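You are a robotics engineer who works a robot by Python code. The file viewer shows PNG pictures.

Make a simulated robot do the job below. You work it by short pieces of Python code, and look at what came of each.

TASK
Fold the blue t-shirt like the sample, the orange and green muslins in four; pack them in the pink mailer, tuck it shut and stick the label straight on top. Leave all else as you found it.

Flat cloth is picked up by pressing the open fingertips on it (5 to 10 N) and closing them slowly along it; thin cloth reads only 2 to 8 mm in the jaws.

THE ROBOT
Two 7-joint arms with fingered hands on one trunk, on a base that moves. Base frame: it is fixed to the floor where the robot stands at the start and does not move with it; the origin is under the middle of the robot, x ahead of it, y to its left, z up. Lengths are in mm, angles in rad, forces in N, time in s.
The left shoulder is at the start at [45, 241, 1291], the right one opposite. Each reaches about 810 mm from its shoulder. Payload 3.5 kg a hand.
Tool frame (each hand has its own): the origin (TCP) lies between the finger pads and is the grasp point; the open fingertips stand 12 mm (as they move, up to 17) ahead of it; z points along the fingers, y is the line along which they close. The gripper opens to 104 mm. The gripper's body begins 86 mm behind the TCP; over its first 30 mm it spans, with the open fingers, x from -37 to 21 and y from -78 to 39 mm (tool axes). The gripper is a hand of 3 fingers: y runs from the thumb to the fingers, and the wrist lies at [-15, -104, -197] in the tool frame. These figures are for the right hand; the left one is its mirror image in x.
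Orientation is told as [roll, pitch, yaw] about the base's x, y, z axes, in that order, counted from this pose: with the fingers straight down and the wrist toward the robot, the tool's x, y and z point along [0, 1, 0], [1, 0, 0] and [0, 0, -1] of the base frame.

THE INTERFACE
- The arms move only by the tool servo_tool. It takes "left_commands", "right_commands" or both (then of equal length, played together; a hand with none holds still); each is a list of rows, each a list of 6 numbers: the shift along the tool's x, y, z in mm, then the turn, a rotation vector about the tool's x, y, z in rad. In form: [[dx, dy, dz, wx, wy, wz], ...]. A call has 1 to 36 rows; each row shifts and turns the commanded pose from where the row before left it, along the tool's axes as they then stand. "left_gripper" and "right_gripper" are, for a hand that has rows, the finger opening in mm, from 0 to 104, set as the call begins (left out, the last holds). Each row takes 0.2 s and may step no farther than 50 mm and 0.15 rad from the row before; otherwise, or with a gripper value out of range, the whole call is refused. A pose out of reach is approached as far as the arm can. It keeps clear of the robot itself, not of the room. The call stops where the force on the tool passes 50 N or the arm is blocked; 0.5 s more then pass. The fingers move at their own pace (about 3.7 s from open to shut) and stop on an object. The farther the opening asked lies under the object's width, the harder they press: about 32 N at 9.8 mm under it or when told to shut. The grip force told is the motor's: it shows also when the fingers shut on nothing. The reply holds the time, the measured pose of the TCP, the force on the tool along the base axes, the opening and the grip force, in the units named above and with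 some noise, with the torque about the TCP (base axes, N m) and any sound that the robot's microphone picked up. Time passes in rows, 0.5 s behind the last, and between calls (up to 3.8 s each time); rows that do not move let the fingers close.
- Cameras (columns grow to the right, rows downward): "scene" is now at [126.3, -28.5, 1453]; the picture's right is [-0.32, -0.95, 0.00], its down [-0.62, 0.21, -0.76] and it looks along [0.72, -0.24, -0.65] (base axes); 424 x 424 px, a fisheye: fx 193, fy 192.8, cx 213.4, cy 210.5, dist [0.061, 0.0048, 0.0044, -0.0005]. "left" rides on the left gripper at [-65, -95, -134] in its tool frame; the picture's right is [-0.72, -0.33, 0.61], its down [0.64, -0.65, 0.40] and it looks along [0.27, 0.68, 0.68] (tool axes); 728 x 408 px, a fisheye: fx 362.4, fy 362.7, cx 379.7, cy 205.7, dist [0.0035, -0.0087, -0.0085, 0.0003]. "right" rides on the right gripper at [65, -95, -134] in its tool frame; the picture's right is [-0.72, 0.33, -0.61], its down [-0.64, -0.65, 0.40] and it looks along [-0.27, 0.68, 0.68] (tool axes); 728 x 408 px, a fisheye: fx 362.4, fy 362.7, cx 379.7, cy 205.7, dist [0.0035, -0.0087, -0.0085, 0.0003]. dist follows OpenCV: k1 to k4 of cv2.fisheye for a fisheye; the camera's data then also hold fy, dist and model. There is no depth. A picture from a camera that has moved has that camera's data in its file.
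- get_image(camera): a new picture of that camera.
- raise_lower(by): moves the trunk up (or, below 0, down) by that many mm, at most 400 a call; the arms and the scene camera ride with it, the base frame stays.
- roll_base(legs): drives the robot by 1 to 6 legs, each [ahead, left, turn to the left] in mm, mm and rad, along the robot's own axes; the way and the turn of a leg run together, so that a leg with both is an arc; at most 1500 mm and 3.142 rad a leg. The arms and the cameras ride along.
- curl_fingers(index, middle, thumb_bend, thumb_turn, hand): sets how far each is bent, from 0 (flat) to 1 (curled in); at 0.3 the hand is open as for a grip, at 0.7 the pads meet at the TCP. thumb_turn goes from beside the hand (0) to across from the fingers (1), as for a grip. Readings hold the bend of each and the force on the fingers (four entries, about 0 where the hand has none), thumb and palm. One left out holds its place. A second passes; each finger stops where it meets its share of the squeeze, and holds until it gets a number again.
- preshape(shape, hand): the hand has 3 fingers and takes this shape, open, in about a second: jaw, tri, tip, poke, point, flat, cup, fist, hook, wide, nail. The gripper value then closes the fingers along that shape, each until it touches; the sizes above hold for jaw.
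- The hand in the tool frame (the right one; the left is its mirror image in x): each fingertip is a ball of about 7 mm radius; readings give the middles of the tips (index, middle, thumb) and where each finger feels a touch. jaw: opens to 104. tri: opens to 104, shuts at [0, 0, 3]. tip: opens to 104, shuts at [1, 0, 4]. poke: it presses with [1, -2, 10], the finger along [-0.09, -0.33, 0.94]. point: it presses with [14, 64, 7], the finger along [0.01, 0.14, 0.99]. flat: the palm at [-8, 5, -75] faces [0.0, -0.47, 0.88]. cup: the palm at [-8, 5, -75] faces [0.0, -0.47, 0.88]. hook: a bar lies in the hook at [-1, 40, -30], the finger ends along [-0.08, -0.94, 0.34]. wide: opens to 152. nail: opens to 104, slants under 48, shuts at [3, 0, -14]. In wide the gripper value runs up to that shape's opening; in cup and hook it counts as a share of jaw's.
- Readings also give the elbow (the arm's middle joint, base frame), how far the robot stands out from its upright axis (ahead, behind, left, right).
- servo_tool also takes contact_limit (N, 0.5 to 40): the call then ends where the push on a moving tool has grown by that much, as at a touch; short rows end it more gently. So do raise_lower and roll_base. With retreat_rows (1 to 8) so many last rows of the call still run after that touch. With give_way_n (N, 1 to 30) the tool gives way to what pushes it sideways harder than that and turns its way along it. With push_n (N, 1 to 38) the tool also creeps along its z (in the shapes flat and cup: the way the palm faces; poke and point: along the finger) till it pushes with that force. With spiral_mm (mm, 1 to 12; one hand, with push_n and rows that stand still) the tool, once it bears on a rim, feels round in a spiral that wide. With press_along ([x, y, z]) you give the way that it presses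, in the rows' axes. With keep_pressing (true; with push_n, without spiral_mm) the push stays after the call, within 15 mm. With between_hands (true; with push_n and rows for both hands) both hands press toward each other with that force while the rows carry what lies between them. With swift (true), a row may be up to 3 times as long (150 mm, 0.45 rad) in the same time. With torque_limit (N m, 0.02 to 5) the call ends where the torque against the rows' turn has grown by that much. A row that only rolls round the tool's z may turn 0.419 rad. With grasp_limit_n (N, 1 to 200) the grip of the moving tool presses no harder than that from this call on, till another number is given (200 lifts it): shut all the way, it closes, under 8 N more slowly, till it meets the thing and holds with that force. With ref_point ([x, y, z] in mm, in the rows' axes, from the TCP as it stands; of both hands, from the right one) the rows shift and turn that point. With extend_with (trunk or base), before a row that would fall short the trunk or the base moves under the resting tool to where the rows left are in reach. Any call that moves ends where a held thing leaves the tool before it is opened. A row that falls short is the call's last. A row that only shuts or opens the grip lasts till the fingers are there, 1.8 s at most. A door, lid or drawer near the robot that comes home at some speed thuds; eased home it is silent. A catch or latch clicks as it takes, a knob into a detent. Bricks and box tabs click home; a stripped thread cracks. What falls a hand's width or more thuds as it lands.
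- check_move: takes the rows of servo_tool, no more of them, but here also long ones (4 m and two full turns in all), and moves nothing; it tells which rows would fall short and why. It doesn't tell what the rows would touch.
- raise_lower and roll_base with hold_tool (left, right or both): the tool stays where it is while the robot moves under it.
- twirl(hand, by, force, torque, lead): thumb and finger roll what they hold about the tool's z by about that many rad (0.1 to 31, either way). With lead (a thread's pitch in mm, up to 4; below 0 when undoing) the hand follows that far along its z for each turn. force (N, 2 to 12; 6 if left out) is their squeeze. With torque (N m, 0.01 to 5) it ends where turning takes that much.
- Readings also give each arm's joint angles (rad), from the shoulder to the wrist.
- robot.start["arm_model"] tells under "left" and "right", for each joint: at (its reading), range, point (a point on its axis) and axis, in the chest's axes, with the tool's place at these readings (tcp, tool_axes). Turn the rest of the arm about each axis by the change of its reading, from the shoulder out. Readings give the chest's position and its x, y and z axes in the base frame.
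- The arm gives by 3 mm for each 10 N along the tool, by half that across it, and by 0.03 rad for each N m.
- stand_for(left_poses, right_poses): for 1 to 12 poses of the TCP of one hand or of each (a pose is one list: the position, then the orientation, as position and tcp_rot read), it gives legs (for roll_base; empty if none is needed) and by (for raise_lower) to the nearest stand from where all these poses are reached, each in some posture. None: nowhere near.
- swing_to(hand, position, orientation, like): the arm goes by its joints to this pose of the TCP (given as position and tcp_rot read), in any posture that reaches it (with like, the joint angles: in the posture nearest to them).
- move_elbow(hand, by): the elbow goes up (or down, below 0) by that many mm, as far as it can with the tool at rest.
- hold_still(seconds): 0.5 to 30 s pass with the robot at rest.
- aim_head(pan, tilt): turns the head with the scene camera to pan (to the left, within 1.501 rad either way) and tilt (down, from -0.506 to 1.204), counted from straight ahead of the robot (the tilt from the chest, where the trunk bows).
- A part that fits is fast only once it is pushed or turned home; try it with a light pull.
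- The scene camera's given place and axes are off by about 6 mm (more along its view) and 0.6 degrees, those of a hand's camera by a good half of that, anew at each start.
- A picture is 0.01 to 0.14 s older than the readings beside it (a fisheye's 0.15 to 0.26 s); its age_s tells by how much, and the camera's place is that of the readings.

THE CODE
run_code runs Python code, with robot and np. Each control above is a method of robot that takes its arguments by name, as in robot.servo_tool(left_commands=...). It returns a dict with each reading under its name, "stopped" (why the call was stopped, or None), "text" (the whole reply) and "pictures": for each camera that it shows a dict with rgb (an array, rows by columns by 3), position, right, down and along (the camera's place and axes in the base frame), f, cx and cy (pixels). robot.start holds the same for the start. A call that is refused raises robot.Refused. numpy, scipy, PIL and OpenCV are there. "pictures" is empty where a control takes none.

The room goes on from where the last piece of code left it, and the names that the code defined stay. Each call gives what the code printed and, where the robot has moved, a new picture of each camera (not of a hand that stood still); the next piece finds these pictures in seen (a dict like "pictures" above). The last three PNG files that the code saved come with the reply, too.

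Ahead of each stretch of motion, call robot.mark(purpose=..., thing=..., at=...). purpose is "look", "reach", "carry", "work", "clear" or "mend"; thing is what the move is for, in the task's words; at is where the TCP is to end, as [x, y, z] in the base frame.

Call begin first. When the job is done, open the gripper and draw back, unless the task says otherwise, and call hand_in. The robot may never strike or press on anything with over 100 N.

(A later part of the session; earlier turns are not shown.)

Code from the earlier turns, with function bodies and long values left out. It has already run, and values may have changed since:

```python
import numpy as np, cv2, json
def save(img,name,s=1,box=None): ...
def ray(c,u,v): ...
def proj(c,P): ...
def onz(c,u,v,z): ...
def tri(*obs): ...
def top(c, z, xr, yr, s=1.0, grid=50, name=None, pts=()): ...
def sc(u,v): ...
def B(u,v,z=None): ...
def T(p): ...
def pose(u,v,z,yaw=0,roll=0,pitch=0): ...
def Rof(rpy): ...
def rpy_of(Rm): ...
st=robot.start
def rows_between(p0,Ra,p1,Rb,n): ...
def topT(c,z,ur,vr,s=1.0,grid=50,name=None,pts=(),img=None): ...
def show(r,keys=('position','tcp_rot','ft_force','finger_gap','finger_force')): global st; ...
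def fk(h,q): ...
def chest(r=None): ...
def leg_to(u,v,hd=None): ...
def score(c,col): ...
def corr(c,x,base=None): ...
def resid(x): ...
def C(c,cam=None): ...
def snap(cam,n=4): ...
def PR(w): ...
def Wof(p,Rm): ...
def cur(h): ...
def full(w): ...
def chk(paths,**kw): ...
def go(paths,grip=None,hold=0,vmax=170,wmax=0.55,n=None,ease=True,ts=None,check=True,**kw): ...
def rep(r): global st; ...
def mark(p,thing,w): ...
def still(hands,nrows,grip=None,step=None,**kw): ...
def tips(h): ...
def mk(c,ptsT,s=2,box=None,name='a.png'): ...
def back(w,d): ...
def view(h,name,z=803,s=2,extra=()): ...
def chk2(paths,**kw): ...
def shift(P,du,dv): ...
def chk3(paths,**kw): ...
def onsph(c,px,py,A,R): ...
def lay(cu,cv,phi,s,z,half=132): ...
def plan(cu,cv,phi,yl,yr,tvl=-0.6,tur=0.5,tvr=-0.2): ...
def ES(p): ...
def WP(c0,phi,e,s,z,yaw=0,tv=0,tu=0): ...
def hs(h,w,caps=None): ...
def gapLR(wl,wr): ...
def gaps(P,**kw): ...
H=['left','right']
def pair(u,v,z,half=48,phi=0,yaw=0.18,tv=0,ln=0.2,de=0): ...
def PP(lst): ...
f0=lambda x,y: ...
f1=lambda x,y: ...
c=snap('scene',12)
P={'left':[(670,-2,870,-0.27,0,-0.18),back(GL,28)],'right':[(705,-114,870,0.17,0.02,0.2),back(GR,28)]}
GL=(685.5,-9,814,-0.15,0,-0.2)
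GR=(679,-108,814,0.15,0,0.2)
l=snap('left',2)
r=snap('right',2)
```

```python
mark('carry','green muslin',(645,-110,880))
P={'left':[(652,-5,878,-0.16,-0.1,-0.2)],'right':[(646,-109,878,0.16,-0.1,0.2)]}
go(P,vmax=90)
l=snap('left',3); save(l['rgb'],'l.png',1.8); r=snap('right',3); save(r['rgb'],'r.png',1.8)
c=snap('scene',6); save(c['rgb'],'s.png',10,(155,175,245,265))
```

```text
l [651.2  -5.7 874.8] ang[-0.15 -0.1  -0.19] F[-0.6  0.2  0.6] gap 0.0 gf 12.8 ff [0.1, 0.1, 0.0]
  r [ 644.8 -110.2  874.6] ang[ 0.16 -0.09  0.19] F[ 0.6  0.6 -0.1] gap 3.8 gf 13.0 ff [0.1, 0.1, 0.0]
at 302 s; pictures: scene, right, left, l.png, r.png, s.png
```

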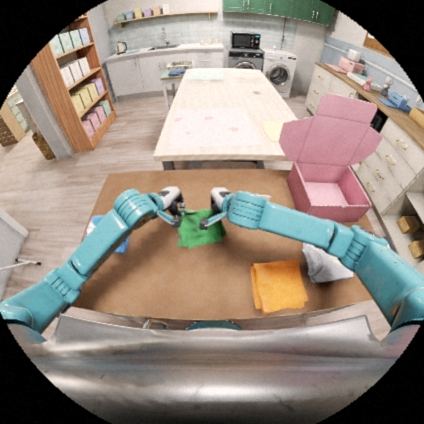

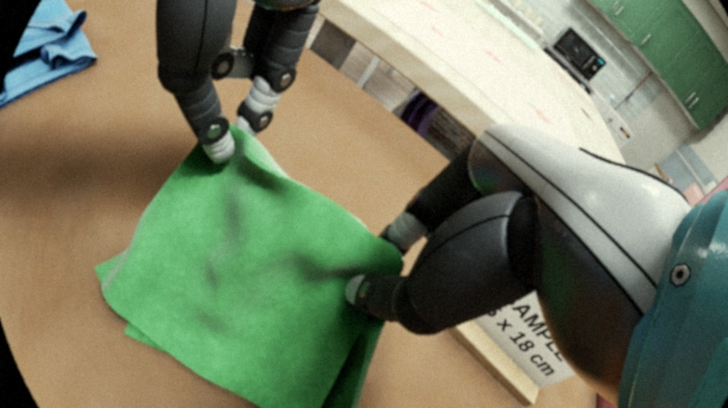

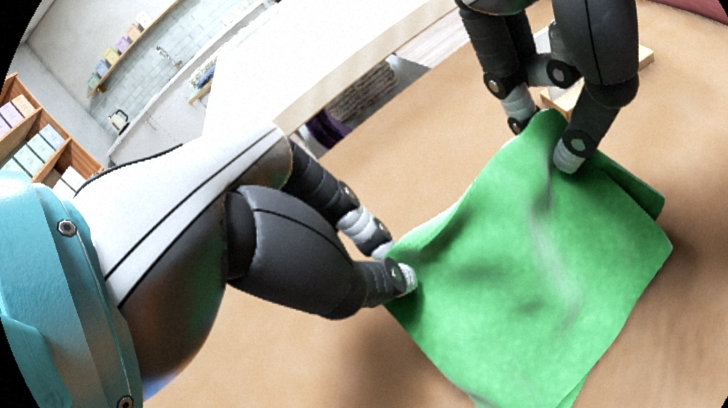

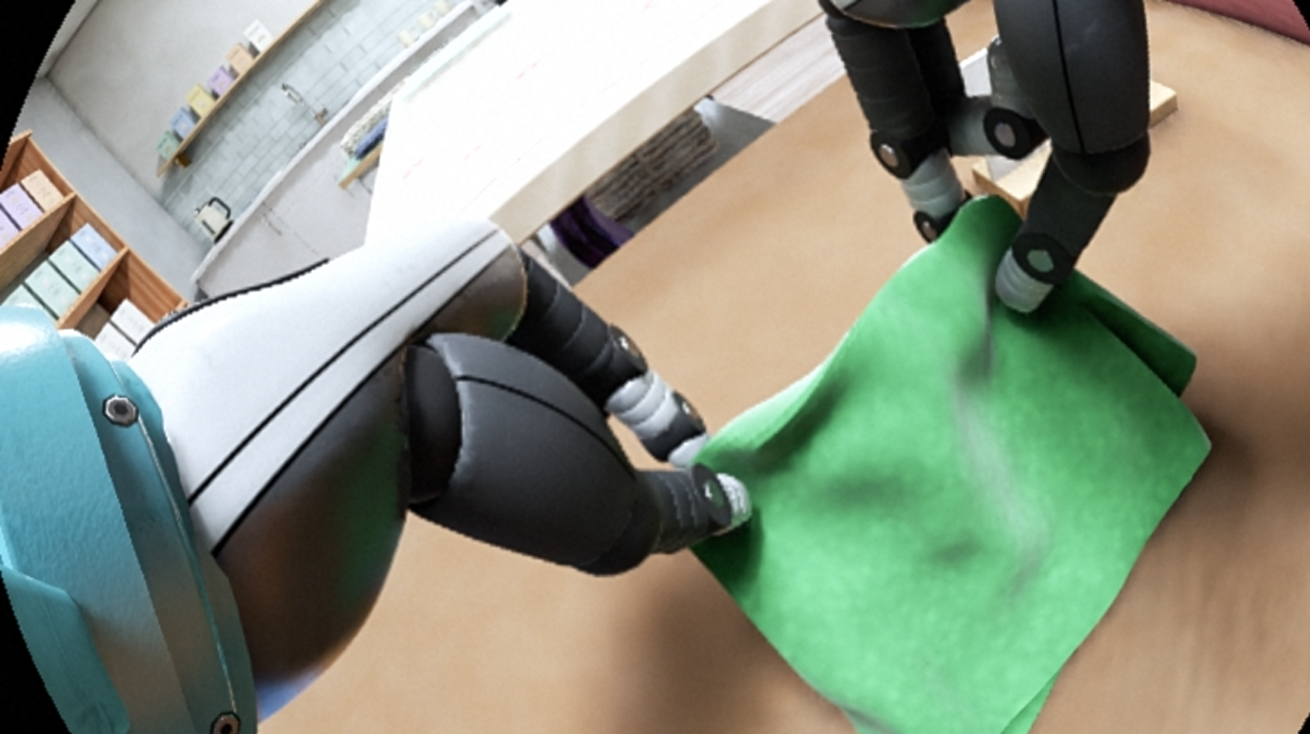

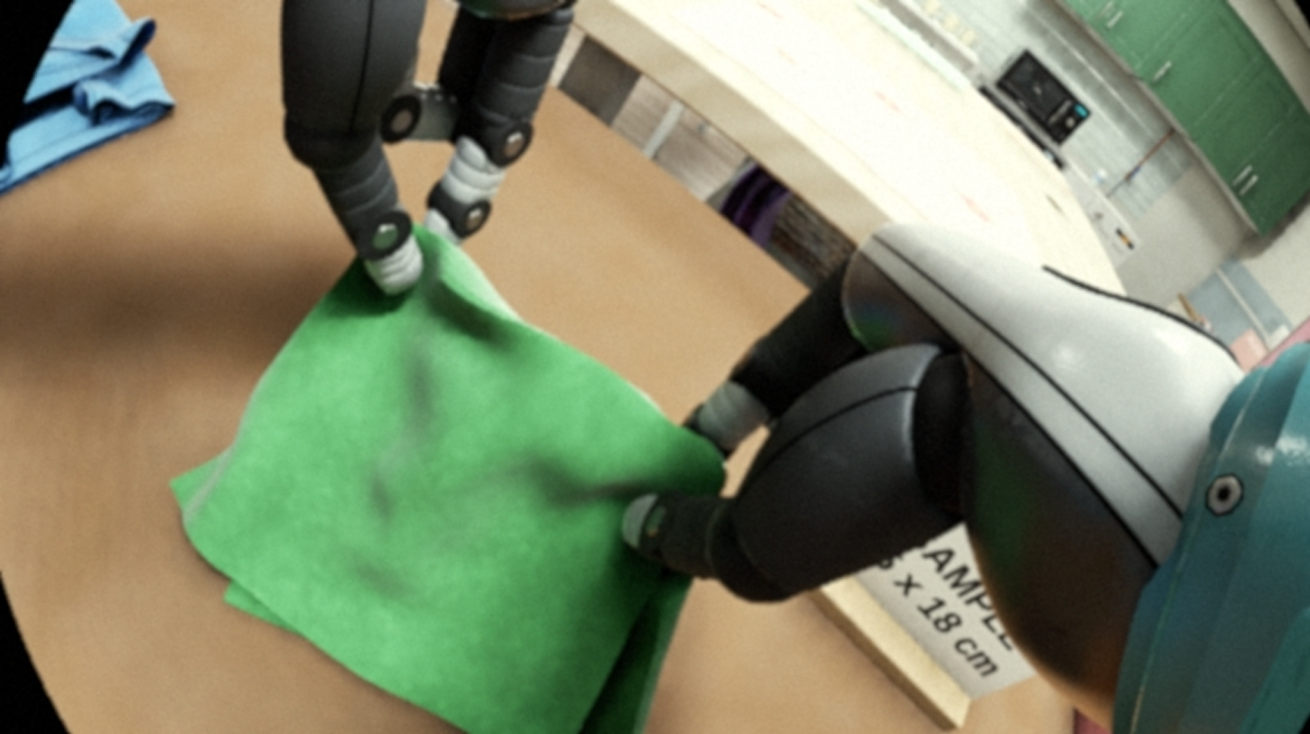

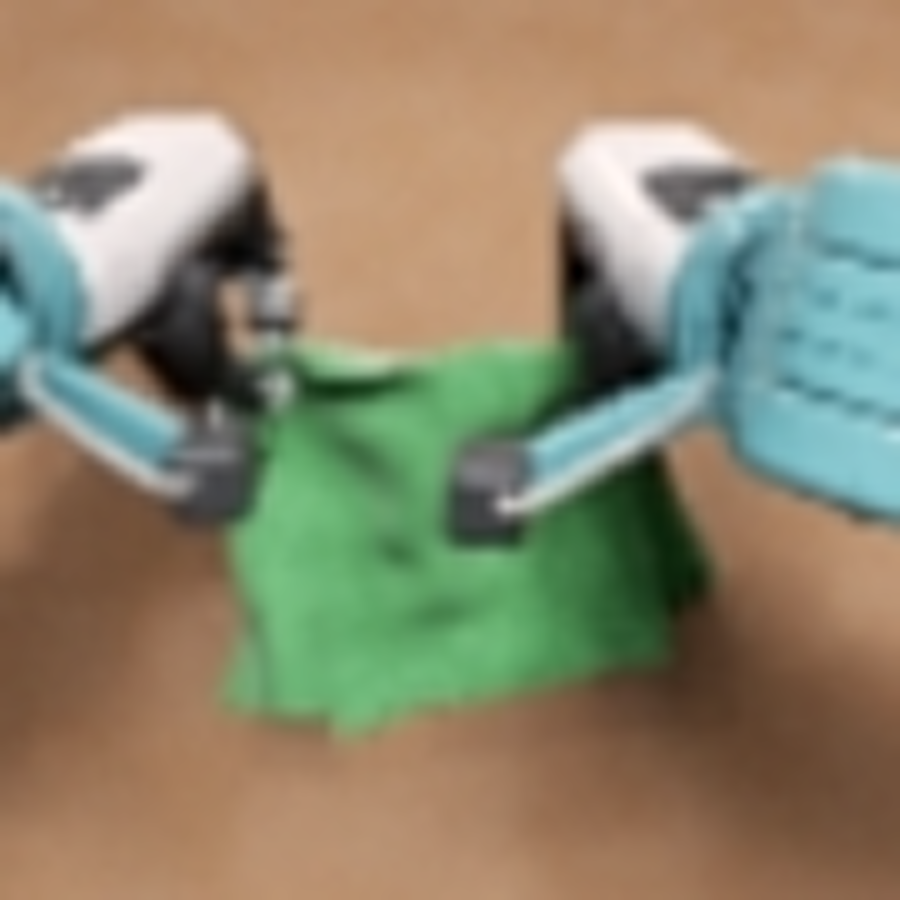

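```python
P={'left':[(640,-8,950,-0.16,-0.2,-0.2),(670,-25,1055,-0.16,-0.35,-0.2)],'right':[(636,-112,950,0.16,-0.2,0.2),(668,-129,1055,0.16,-0.35,0.2)]}
mark('carry','green muslin',(668,-129,1055))
go(P,vmax=130)
l=snap('left',1)
l=snap('left',3); save(l['rgb'],'l.png',1.8); r=snap('right',3); save(r['rgb'],'r.png',1.8)
c=snap('scene',6); save(c['rgb'],'s.png',10,(160,135,250,225))
```

```text
l [ 670.   -24.2 1054.9] ang[-0.16 -0.35 -0.2 ] F[-0.5  1.1 -0.8] gap 0.0 gf 13.0 ff [0.1, 0.0, 0.0]
  r [ 668.1 -128.7 1054.2] ang[ 0.16 -0.35  0.2 ] F[ 0.6 -0.1 -0.8] gap 3.8 gf 13.6 ff [0.1, 0.1, 0.0]
at 304 s; pictures: scene, right, left, l.png, r.png, s.png
```

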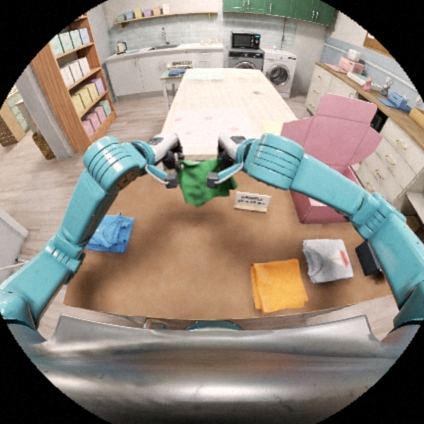

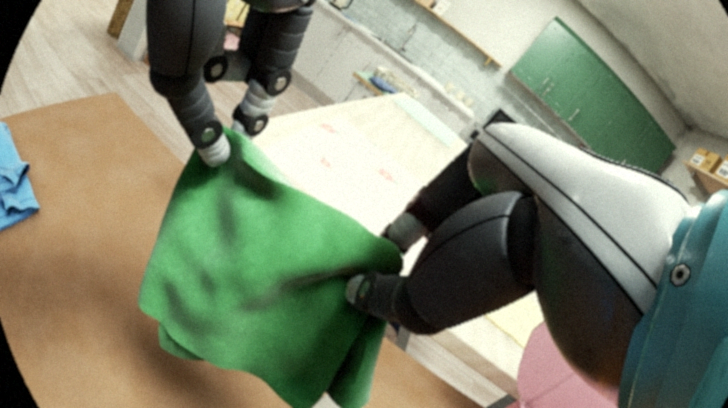

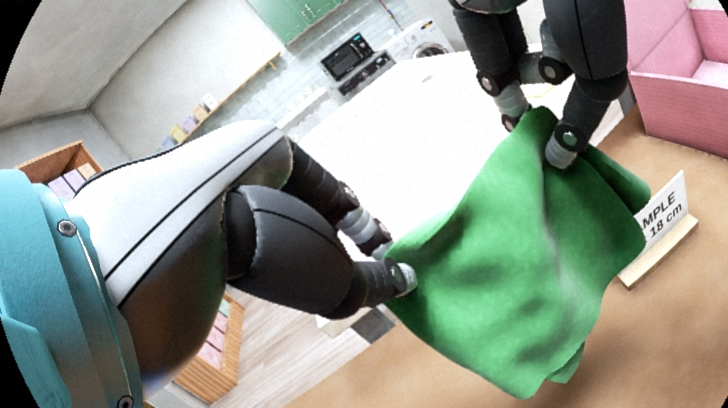

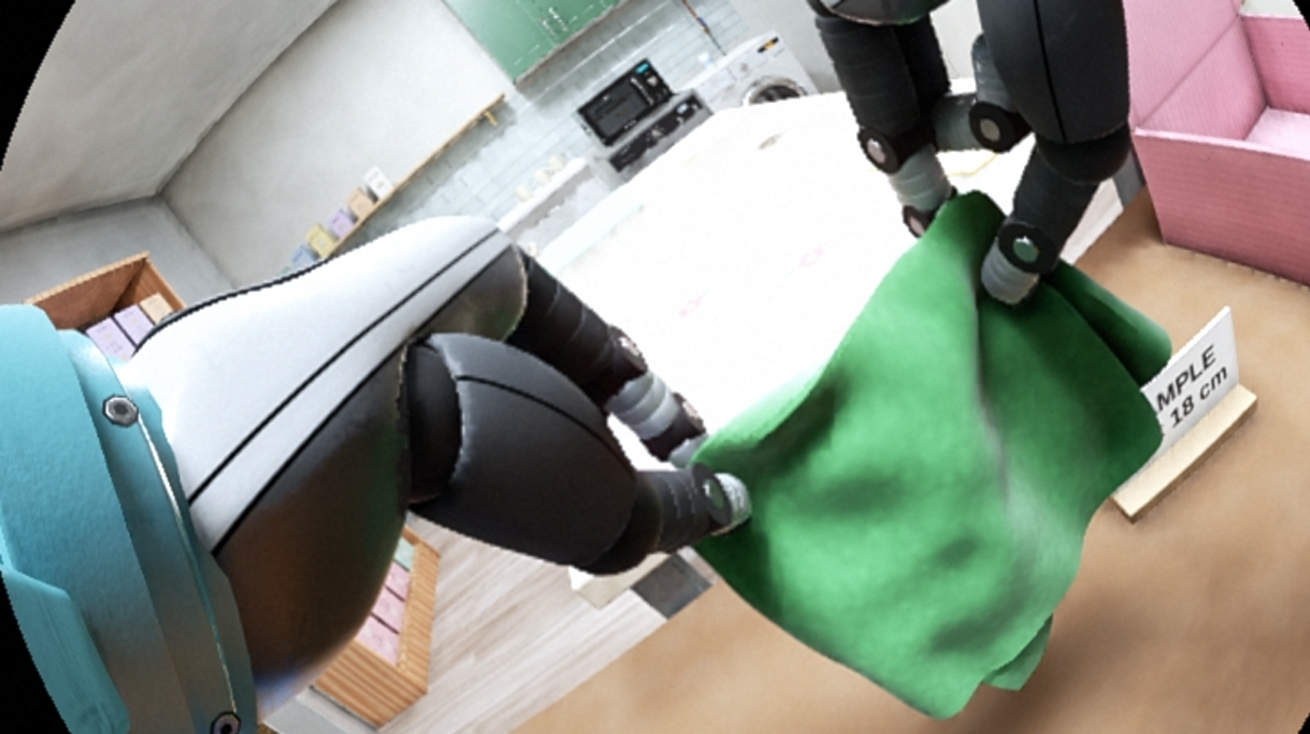

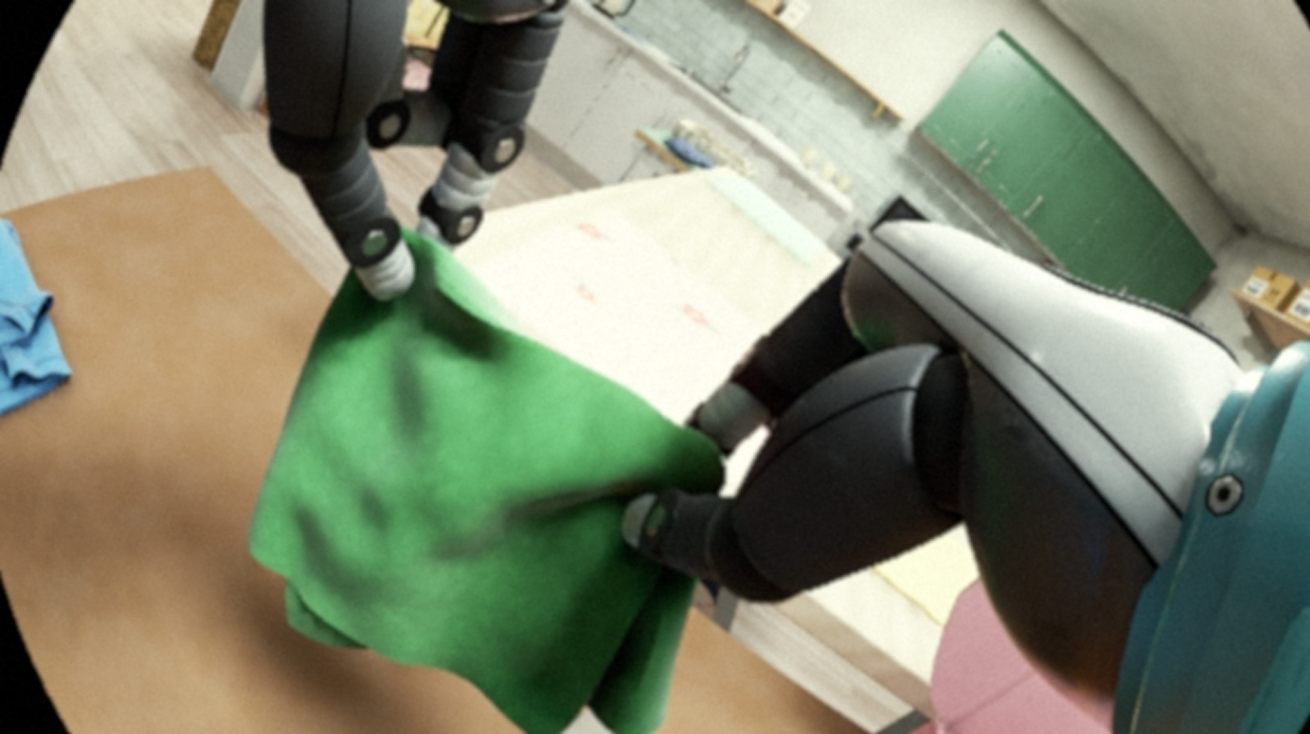

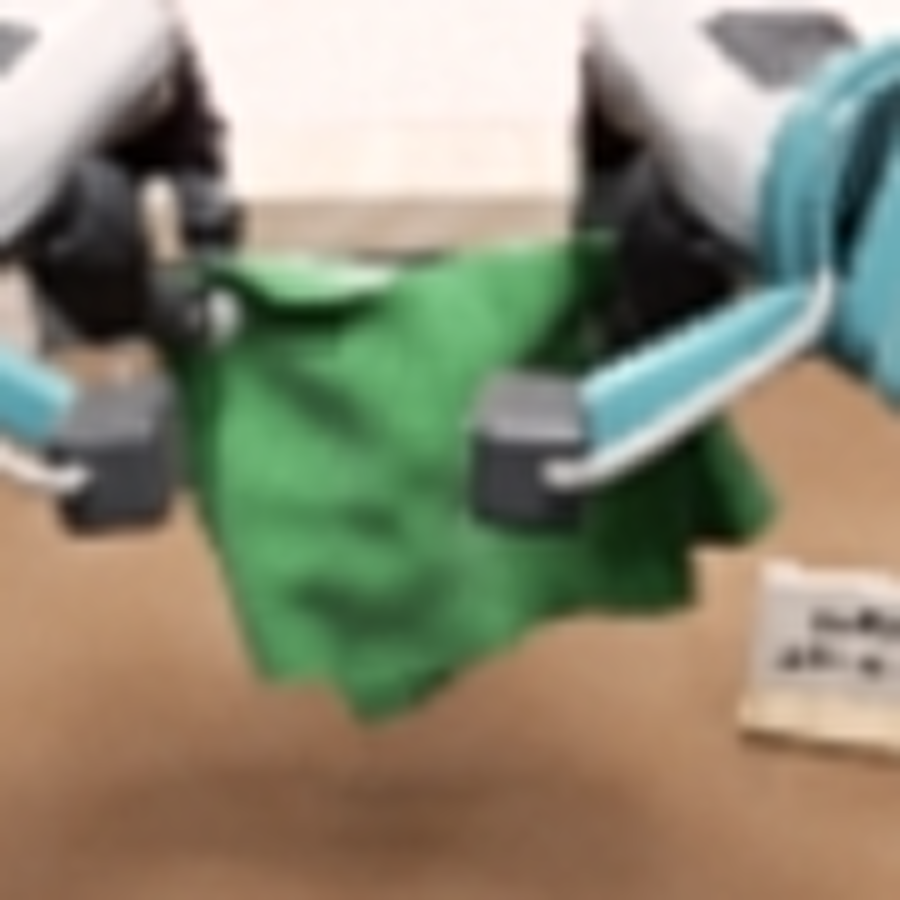

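```python
p,e=tri((r,250/1.8,548/1.8),(l,950/1.8,716/1.8)); print('L1',T(p).round(),e)
p,e=tri((r,290/1.8,622/1.8),(l,1018/1.8,688/1.8)); print('inner',T(p).round(),e)
p,e=tri((l,1162/1.8,437/1.8),(c,160+69-.5,135+60.5-.5)); print('near right',T(p).round(),e)
p,e=tri((l,1170/1.8,350/1.8),(c,160+77-.5,135+52-.5)); print('far right',T(p).round(),e)
mark('carry','green muslin',(657,-550,1055))
rep(robot.roll_base(legs=[leg_to(150,-530)]))
print(T(np.r_[st['robot x, y, heading'][:2],0]),st['robot x, y, heading'])
c=snap('scene',8); save(c['rgb'],'s.png',4,(90,60,340,330))
l=snap('left',3); save(l['rgb'],'l.png',1.8); r=snap('right',3); save(r['rgb'],'r.png',1.8)
```

```text
L1 [630. -37. 947.] [0. 0.]
inner [631. -61. 926.] [0.1 0.1]
near right [ 639. -152.  968.] [1.4 1.4]
far right [ 648. -173.  989.] [3.4 3.4]
  l [ 656.5 -436.2 1054.7] ang[-0.16 -0.36 -0.2 ] F[-0.8  0.5 -0.1] gap 0.0 gf 13.1 ff [0.0, 0.0, 0.0]
  r [ 655.5 -540.8 1054.1] ang[ 0.17 -0.35  0.2 ] F[ 0.8 -0.1 -0.5] gap 3.8 gf 13.1 ff [0.0, 0.1, 0.0]
[ 146.2581 -523.1234    0.    ] [327.7, -433.2, 0.379]
at 308 s; pictures: scene, right, left, s.png, l.png, r.png
```

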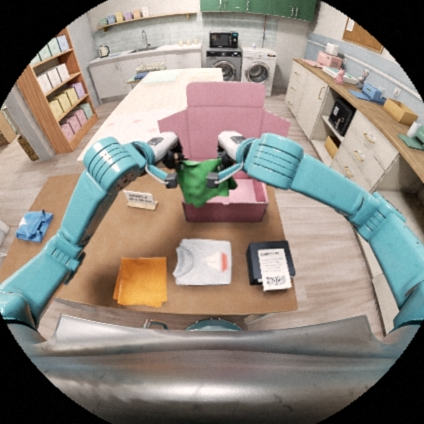

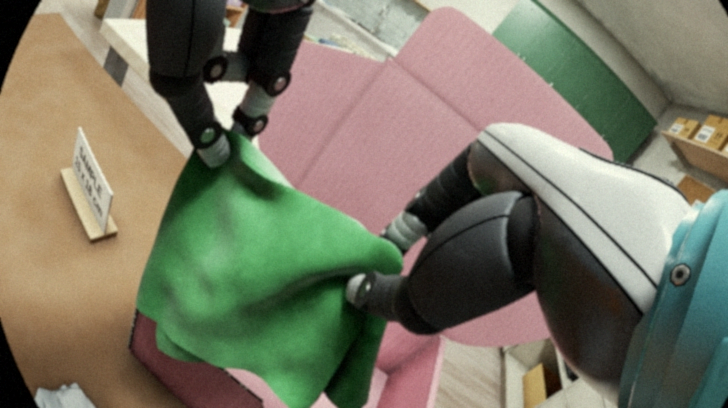

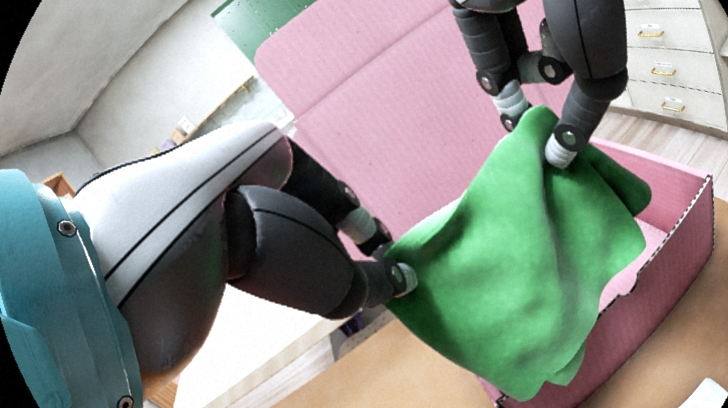

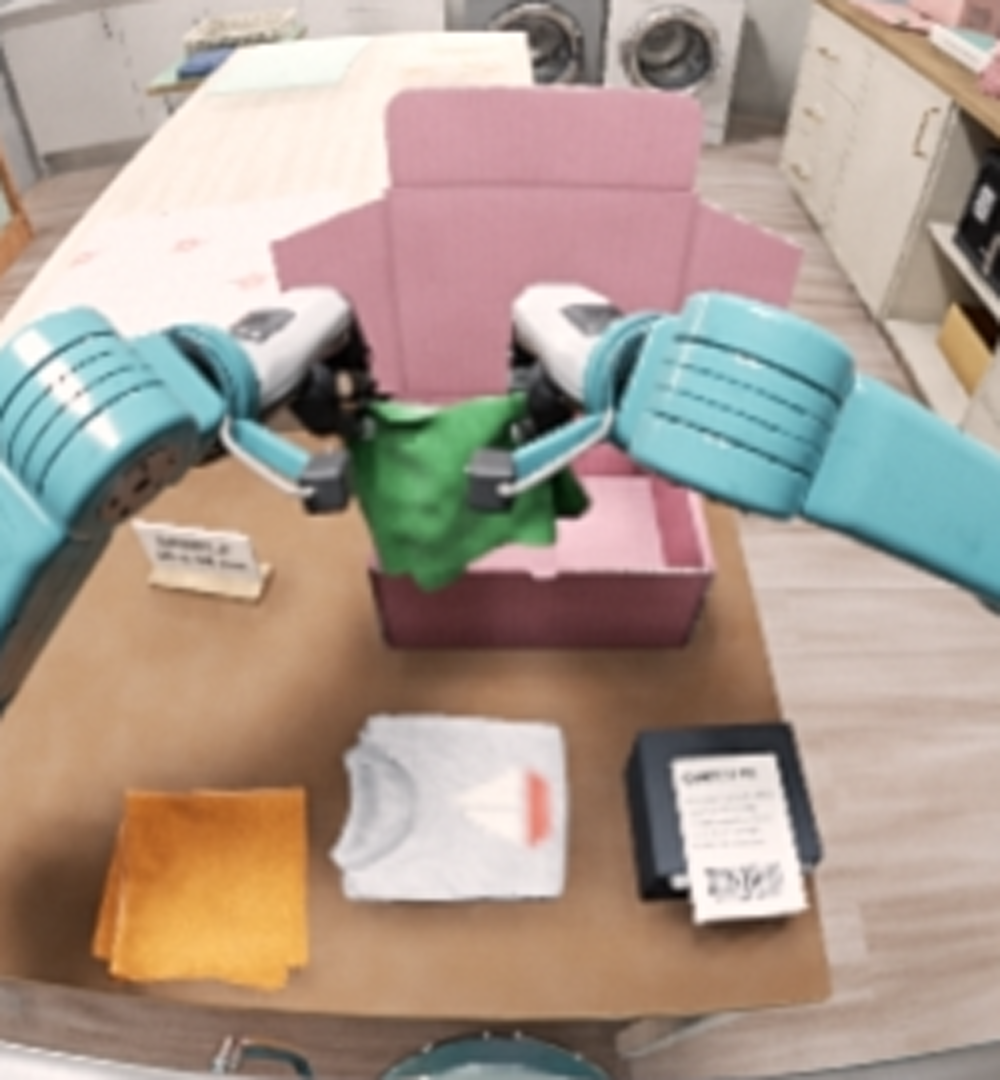

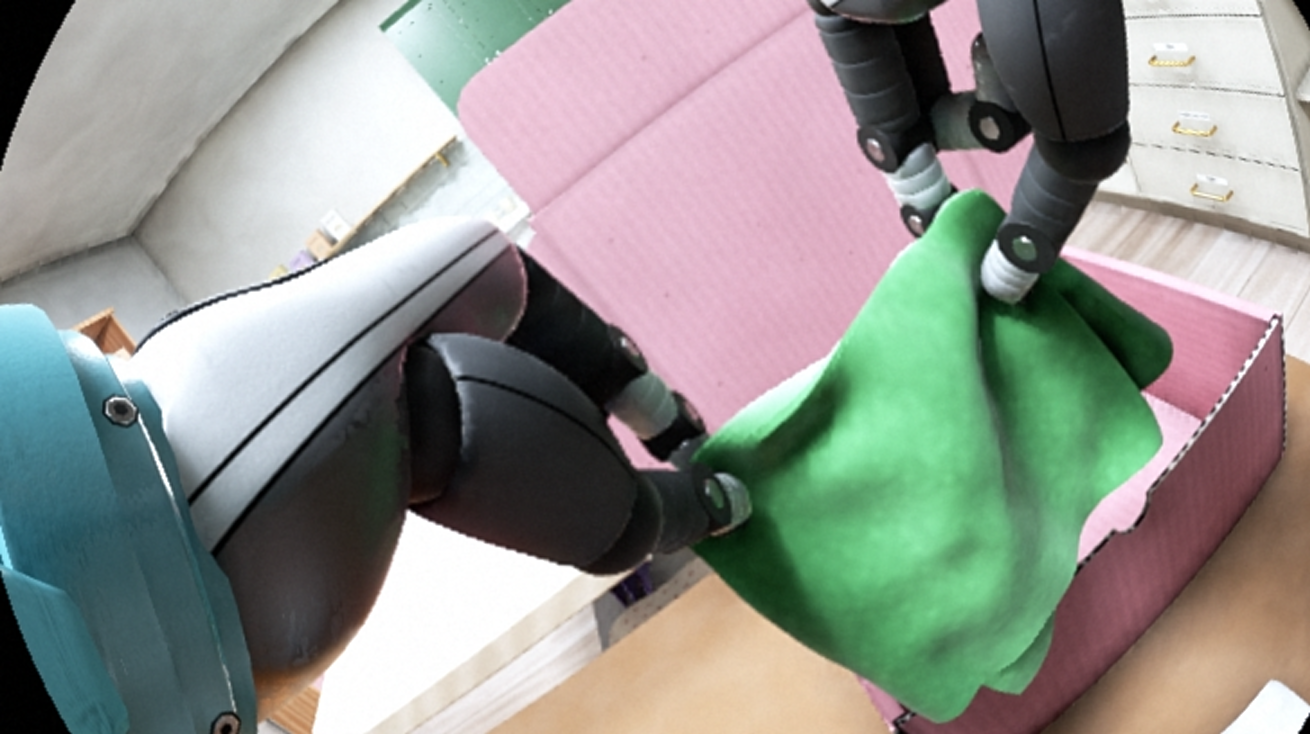

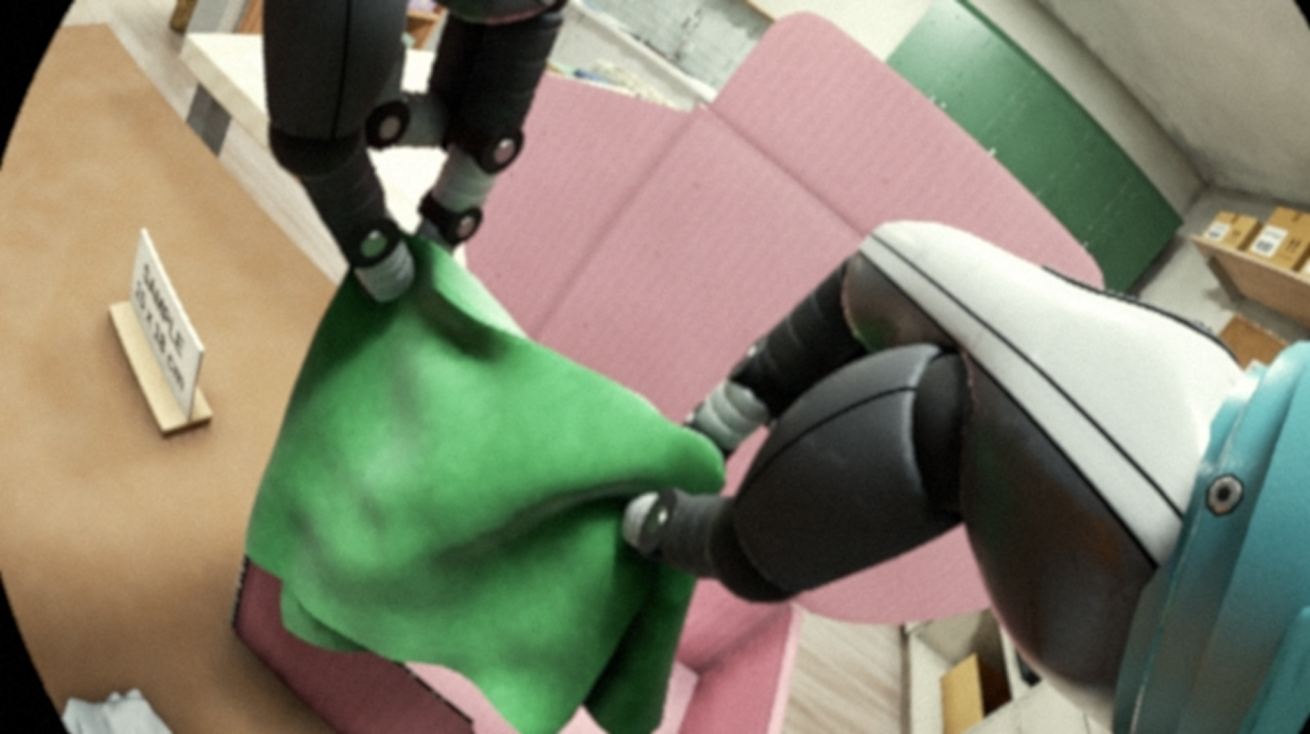

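```python
S=lambda x,y:(90+x/4-.5,60+y/4-.5); Q=lambda x,y:(x/1.8-.5,y/1.8-.5)
def tr(nm,*o):
    p,e=tri(*o); print(nm,T(p).round(1),e); return T(p)
tr('front top right',(c,*S(714,571)),(l,*Q(1281,315)))
tr('front top left',(c,*S(371,570)),(l,*Q(897,726)),(r,*Q(247,558)))
tr('notch',(c,*S(543,578)),(l,*Q(1132,530)))
tr('tuck crease left',(c,*S(387,192)),(l,*Q(532,217)),(r,*Q(703,107)))
tr('floor far right',(c,*S(650,477)),(r,*Q(699,674)))
print('bottom',T(onz(c,*S(391,647),800.5)),T(onz(c,*S(689,646),800.5)),T(onz(r,*Q(234,627),800.5)),T(onz(l,*Q(1285,447),800.5)))
print('floor',T(onz(c,*S(650,477),804)),T(onz(r,*Q(699,674),804)))
for z in (895,900,905): print(z,T(onz(r,*Q(803,607),z)),T(onz(r,*Q(790,604),z)),T(onz(l,*Q(1281,315),z)),T(onz(r,*Q(247,558),z)))
c_box,l_box,r_box=c,l,r
```

```text
front top right [ 647.8 -693.9  911. ] [0.6 0.6]
front top left [ 636.1 -434.7  920.5] [ 5.1  6.2 11.2]
notch [ 652.5 -561.   894. ] [1.9 1.9]
tuck crease left [ 851.3 -442.7 1120.4] [0.7 1.3 0.9]
floor far right [ 868.3 -689.2  796.3] [0.6 0.6]
bottom [ 650.721  -432.6113  800.5   ] [ 650.8675 -697.0864  800.5   ] [ 649.2392 -428.1438  800.5   ] [ 650.5336 -699.6549  800.5   ]
floor [ 859.6156 -686.876   804.    ] [ 861.2833 -685.7767  804.    ]
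895 [ 889.6296 -705.9601  895.    ] [ 882.3416 -693.9959  895.    ] [ 656.4612 -709.0673  895.    ] [ 638.9183 -434.0551  895.    ]
900 [ 882.1617 -702.3977  900.    ] [ 875.0158 -690.6668  900.    ] [ 653.5677 -704.1644  900.    ] [ 636.3405 -435.7962  900.    ]
905 [ 874.6938 -698.8353  905.    ] [ 867.6901 -687.3378  905.    ] [ 650.6743 -699.2616  905.    ] [ 633.7627 -437.5373  905.    ]
at 308 s; pictures: none, as the robot has not moved
```

```python
BOX=dict(u0=650,u1=869,v0=-699,v1=-430,top=906,ui0=654,ui1=865,vi0=-687,vi1=-442)
def boxgap(h,w,lid=856):
    s=hs(h,w); b=BOX; out=[]
    def dbox(p,lo,hi): return np.linalg.norm(np.maximum(np.maximum(np.array(lo)-p,p-np.array(hi)),0),axis=1)
    p=s[:,:3]
    W={'front':((b['u0'],b['v0'],800),(b['ui0'],b['v1'],b['top'])),'back':((b['ui1'],b['v0'],800),(b['u1'],b['v1'],b['top'])),
       'L':((b['u0'],b['vi1'],800),(b['u1'],b['v1'],b['top'])),'R':((b['u0'],b['v0'],800),(b['u1'],b['vi0'],b['top'])),'lid':((lid,-790,906),(lid+10,-340,1220))}
    return {k:(dbox(p,*v)-s[:,3]).min() for k,v in W.items()}
def boxgaps(P,**kw):
    rows,pts=plan(P,**kw); out={}
    for h in P:
        g=[boxgap(h,w) for w in pts[h]]; out[h]={k:int(min(x[k] for x in g)) for k in g[0]}
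    return out
def pr(u,v,z,du=0,dz=0,tv=0,half=52,yaw=0.16,ln=0.2): return (u+du/2,v+half,z+dz/2,-yaw,tv,-ln),(u-du/2,v-half,z-dz/2,yaw,tv,ln)
V=-553
P=PP([pr(706,V+8,1046,0,14,-0.3,51),pr(708,V,985,0,22,-0.18,50.5),pr(706,V,925,0,22,-0.08,50.5),pr(745,V,893,12,16,-0.05,50.5),pr(780,V,860,20,8,-0.08,50.5),pr(792,V,838,22,0,-0.1,50.5)])
print(gaps(P),boxgaps(P),chk3(P))
```

```text
[18, 17, 16, 16, 17, 17, 18, 18, 17, 17, 17, 17, 17, 17] {'left': {'front': 32, 'back': 22, 'L': 5, 'R': 154, 'lid': 16}, 'right': {'front': 13, 'back': 44, 'L': 133, 'R': 24, 'lid': 37}} ok
at 308 s; pictures: scene
```

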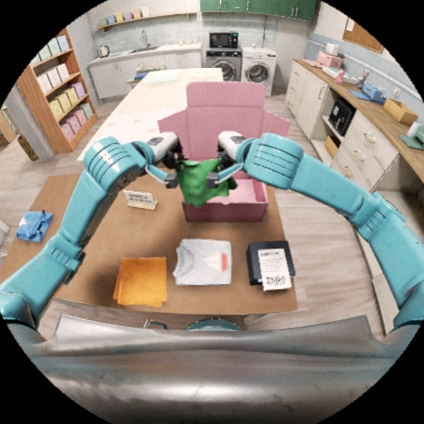

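```python
V=-559
P=PP([pr(706,V+10,1046,0,14,-0.3,51),pr(708,V,985,0,22,-0.18,50.5),pr(706,V,925,0,22,-0.08,50.5),pr(745,V,893,12,16,-0.05,50.5),pr(778,V,860,20,8,-0.08,50.5),pr(788,V,842,22,2,-0.1,50.5)])
mark('carry','green muslin',P['right'][-1][:3])
go(P,vmax=115)
l=snap('left',3); save(l['rgb'],'l.png',1.8); r=snap('right',3); save(r['rgb'],'r.png',1.8)
topT(r,808,(630,880),(-710,-420),3,grid=50,name='t.png')
```

```text
l [ 798.5 -509.6  843. ] ang[-0.16 -0.1  -0.2 ] F[-0.2  0.9  0.8] gap 0.0 gf 13.0 ff [0.0, 0.0, 0.1]
  r [ 776.6 -610.8  841. ] ang[ 0.16 -0.1   0.2 ] F[0.8 0.4 0. ] gap 3.8 gf 13.0 ff [0.0, 0.0, 0.1]
at 312 s; pictures: scene, right, left, l.png, r.png, t.png
```

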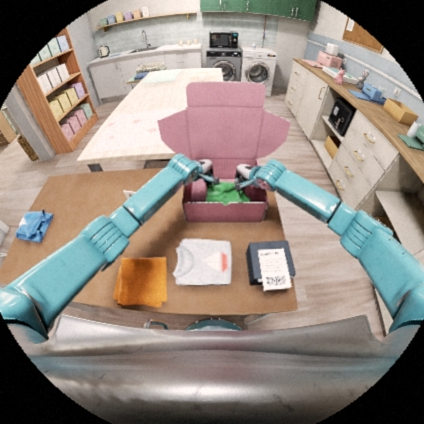

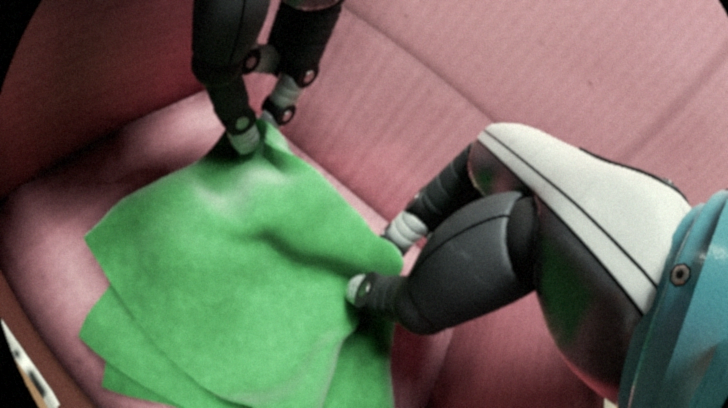

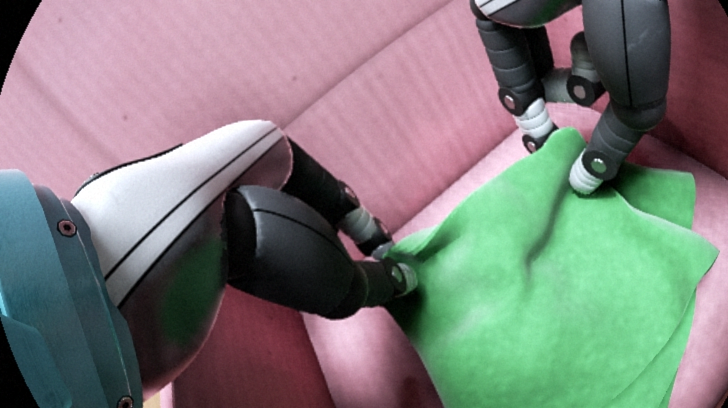

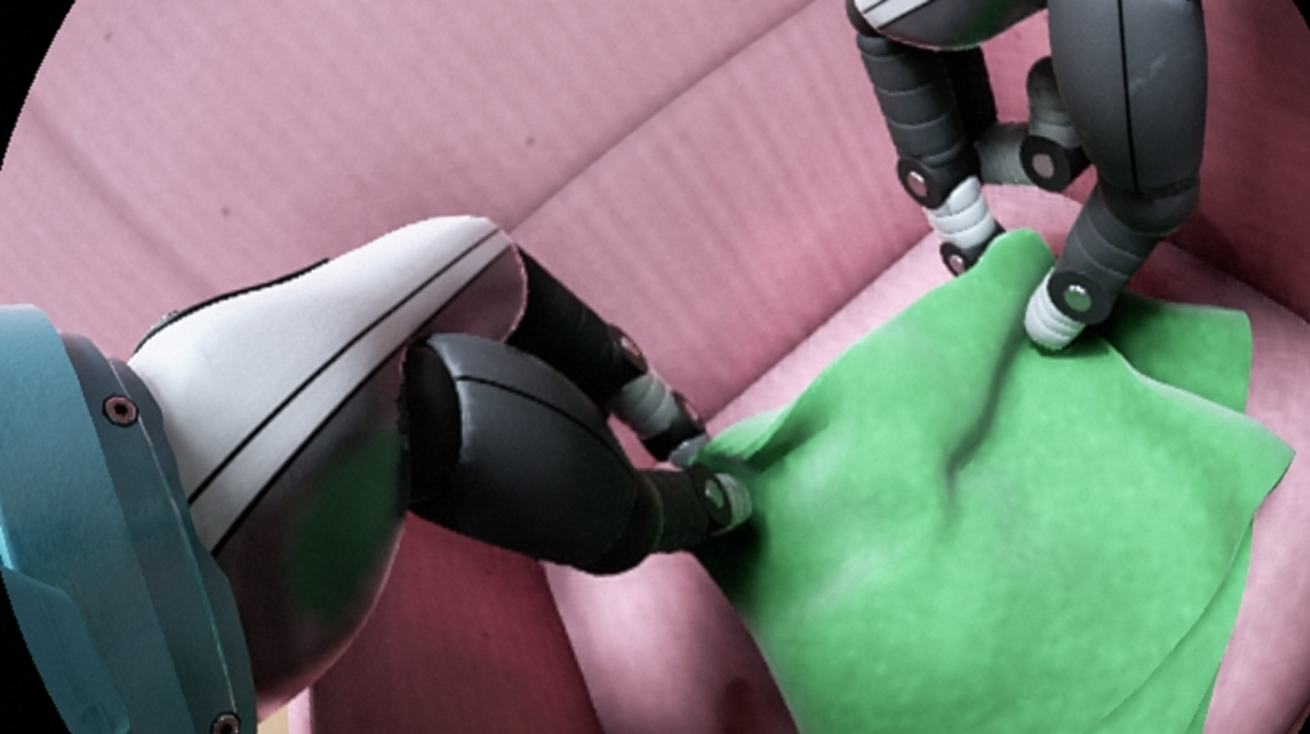

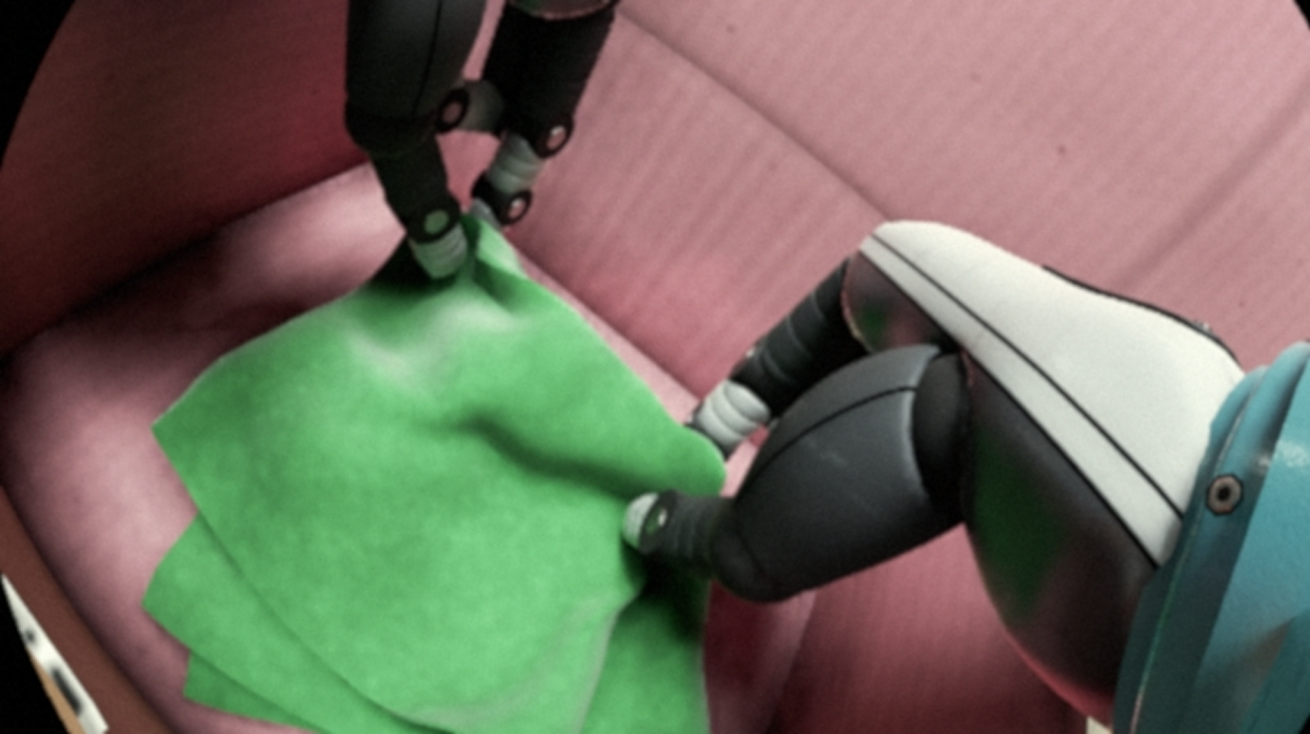

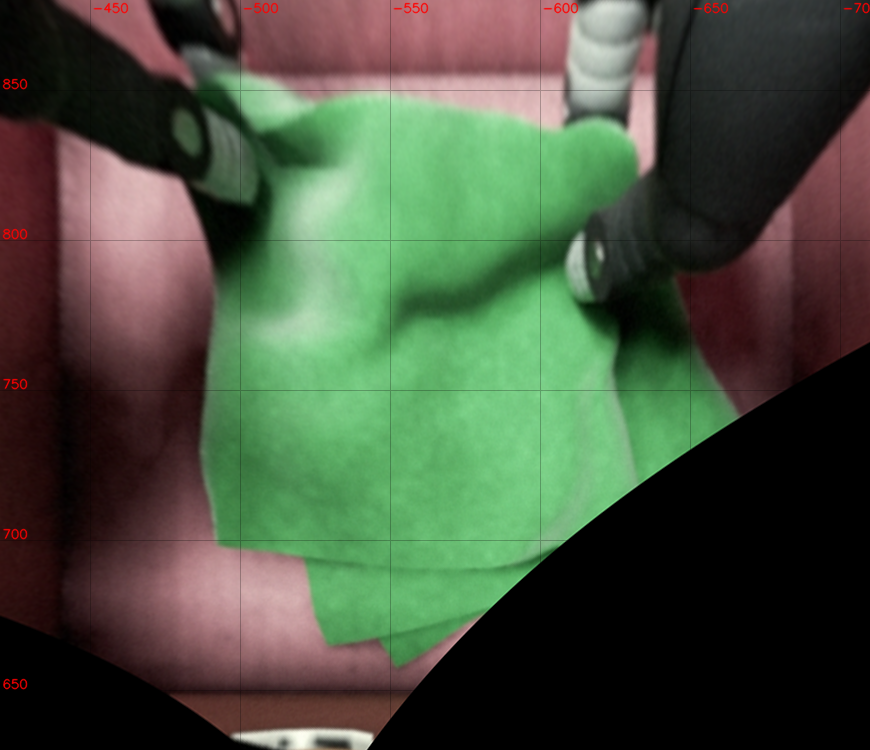

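```python
P={'left':[(798,-511,834,-0.16,-0.1,-0.2)],'right':[(790,-611,831,0.16,0.0,0.2)]}
print(boxgaps(P),gaps(P))
go(P,vmax=50)
mark('clear','green muslin',(790,-620,940))
still(H,4,grip={'left':30,'right':34})
P={'left':[(799,-511,852,-0.16,-0.12,-0.2),(785,-502,900,-0.18,-0.15,-0.2),(770,-480,950,-0.2,-0.15,-0.2)],
   'right':[(803,-611,848,0.16,-0.08,0.2),(800,-615,895,0.18,-0.12,0.2),(780,-630,950,0.2,-0.15,0.2)]}
print(boxgaps(P))
go(P,vmax=90)
l=snap('left',4); save(l['rgb'],'l.png',1.8); r=snap('right',4); save(r['rgb'],'r.png',1.8)
c=snap('scene',8); save(c['rgb'],'s.png',10,(175,160,275,230))
```

```text
{'left': {'front': 44, 'back': 26, 'L': 9, 'R': 145, 'lid': 19}, 'right': {'front': 43, 'back': 30, 'L': 141, 'R': 16, 'lid': 23}} [17, 14, 13, 13]
  l [ 798.4 -511.   833.9] ang[-0.16 -0.09 -0.2 ] F[-0.6  1.   0.5] gap 0.0 gf 13.1 ff [0.0, 0.0, 0.0]
  r [ 790.1 -610.8  831.6] ang[ 0.16 -0.    0.2 ] F[0.4 0.5 0.1] gap 3.8 gf 13.4 ff [0.1, 0.0, 0.1]
  l [ 798.5 -511.   834.1] ang[-0.16 -0.1  -0.2 ] F[-0.4  1.1  0.7] gap 31.2 gf 0.1 ff [0.0, 0.0, 0.0]
  r [ 790.1 -610.7  831.5] ang[ 0.16 -0.01  0.2 ] F[0.3 0.3 0. ] gap 35.3 gf 0.1 ff [0.1, 0.0, 0.0]
{'left': {'front': 45, 'back': 26, 'L': 9, 'R': 145, 'lid': 19}, 'right': {'front': 55, 'back': 22, 'L': 142, 'R': 16, 'lid': 13}}
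  l [ 769.9 -479.8  950. ] ang[-0.19 -0.15 -0.2 ] F[-0.7  1.8  0.2] gap 31.2 gf 0.1 ff [0.1, 0.0, 0.0]
  r [ 780.5 -628.6  949.4] ang[ 0.2  -0.15  0.2 ] F[ 0.8 -0.1 -0.1] gap 35.3 gf 0.0 ff [0.1, 0.0, 0.1]
at 318 s; pictures: scene, right, left, l.png, r.png, s.png
```

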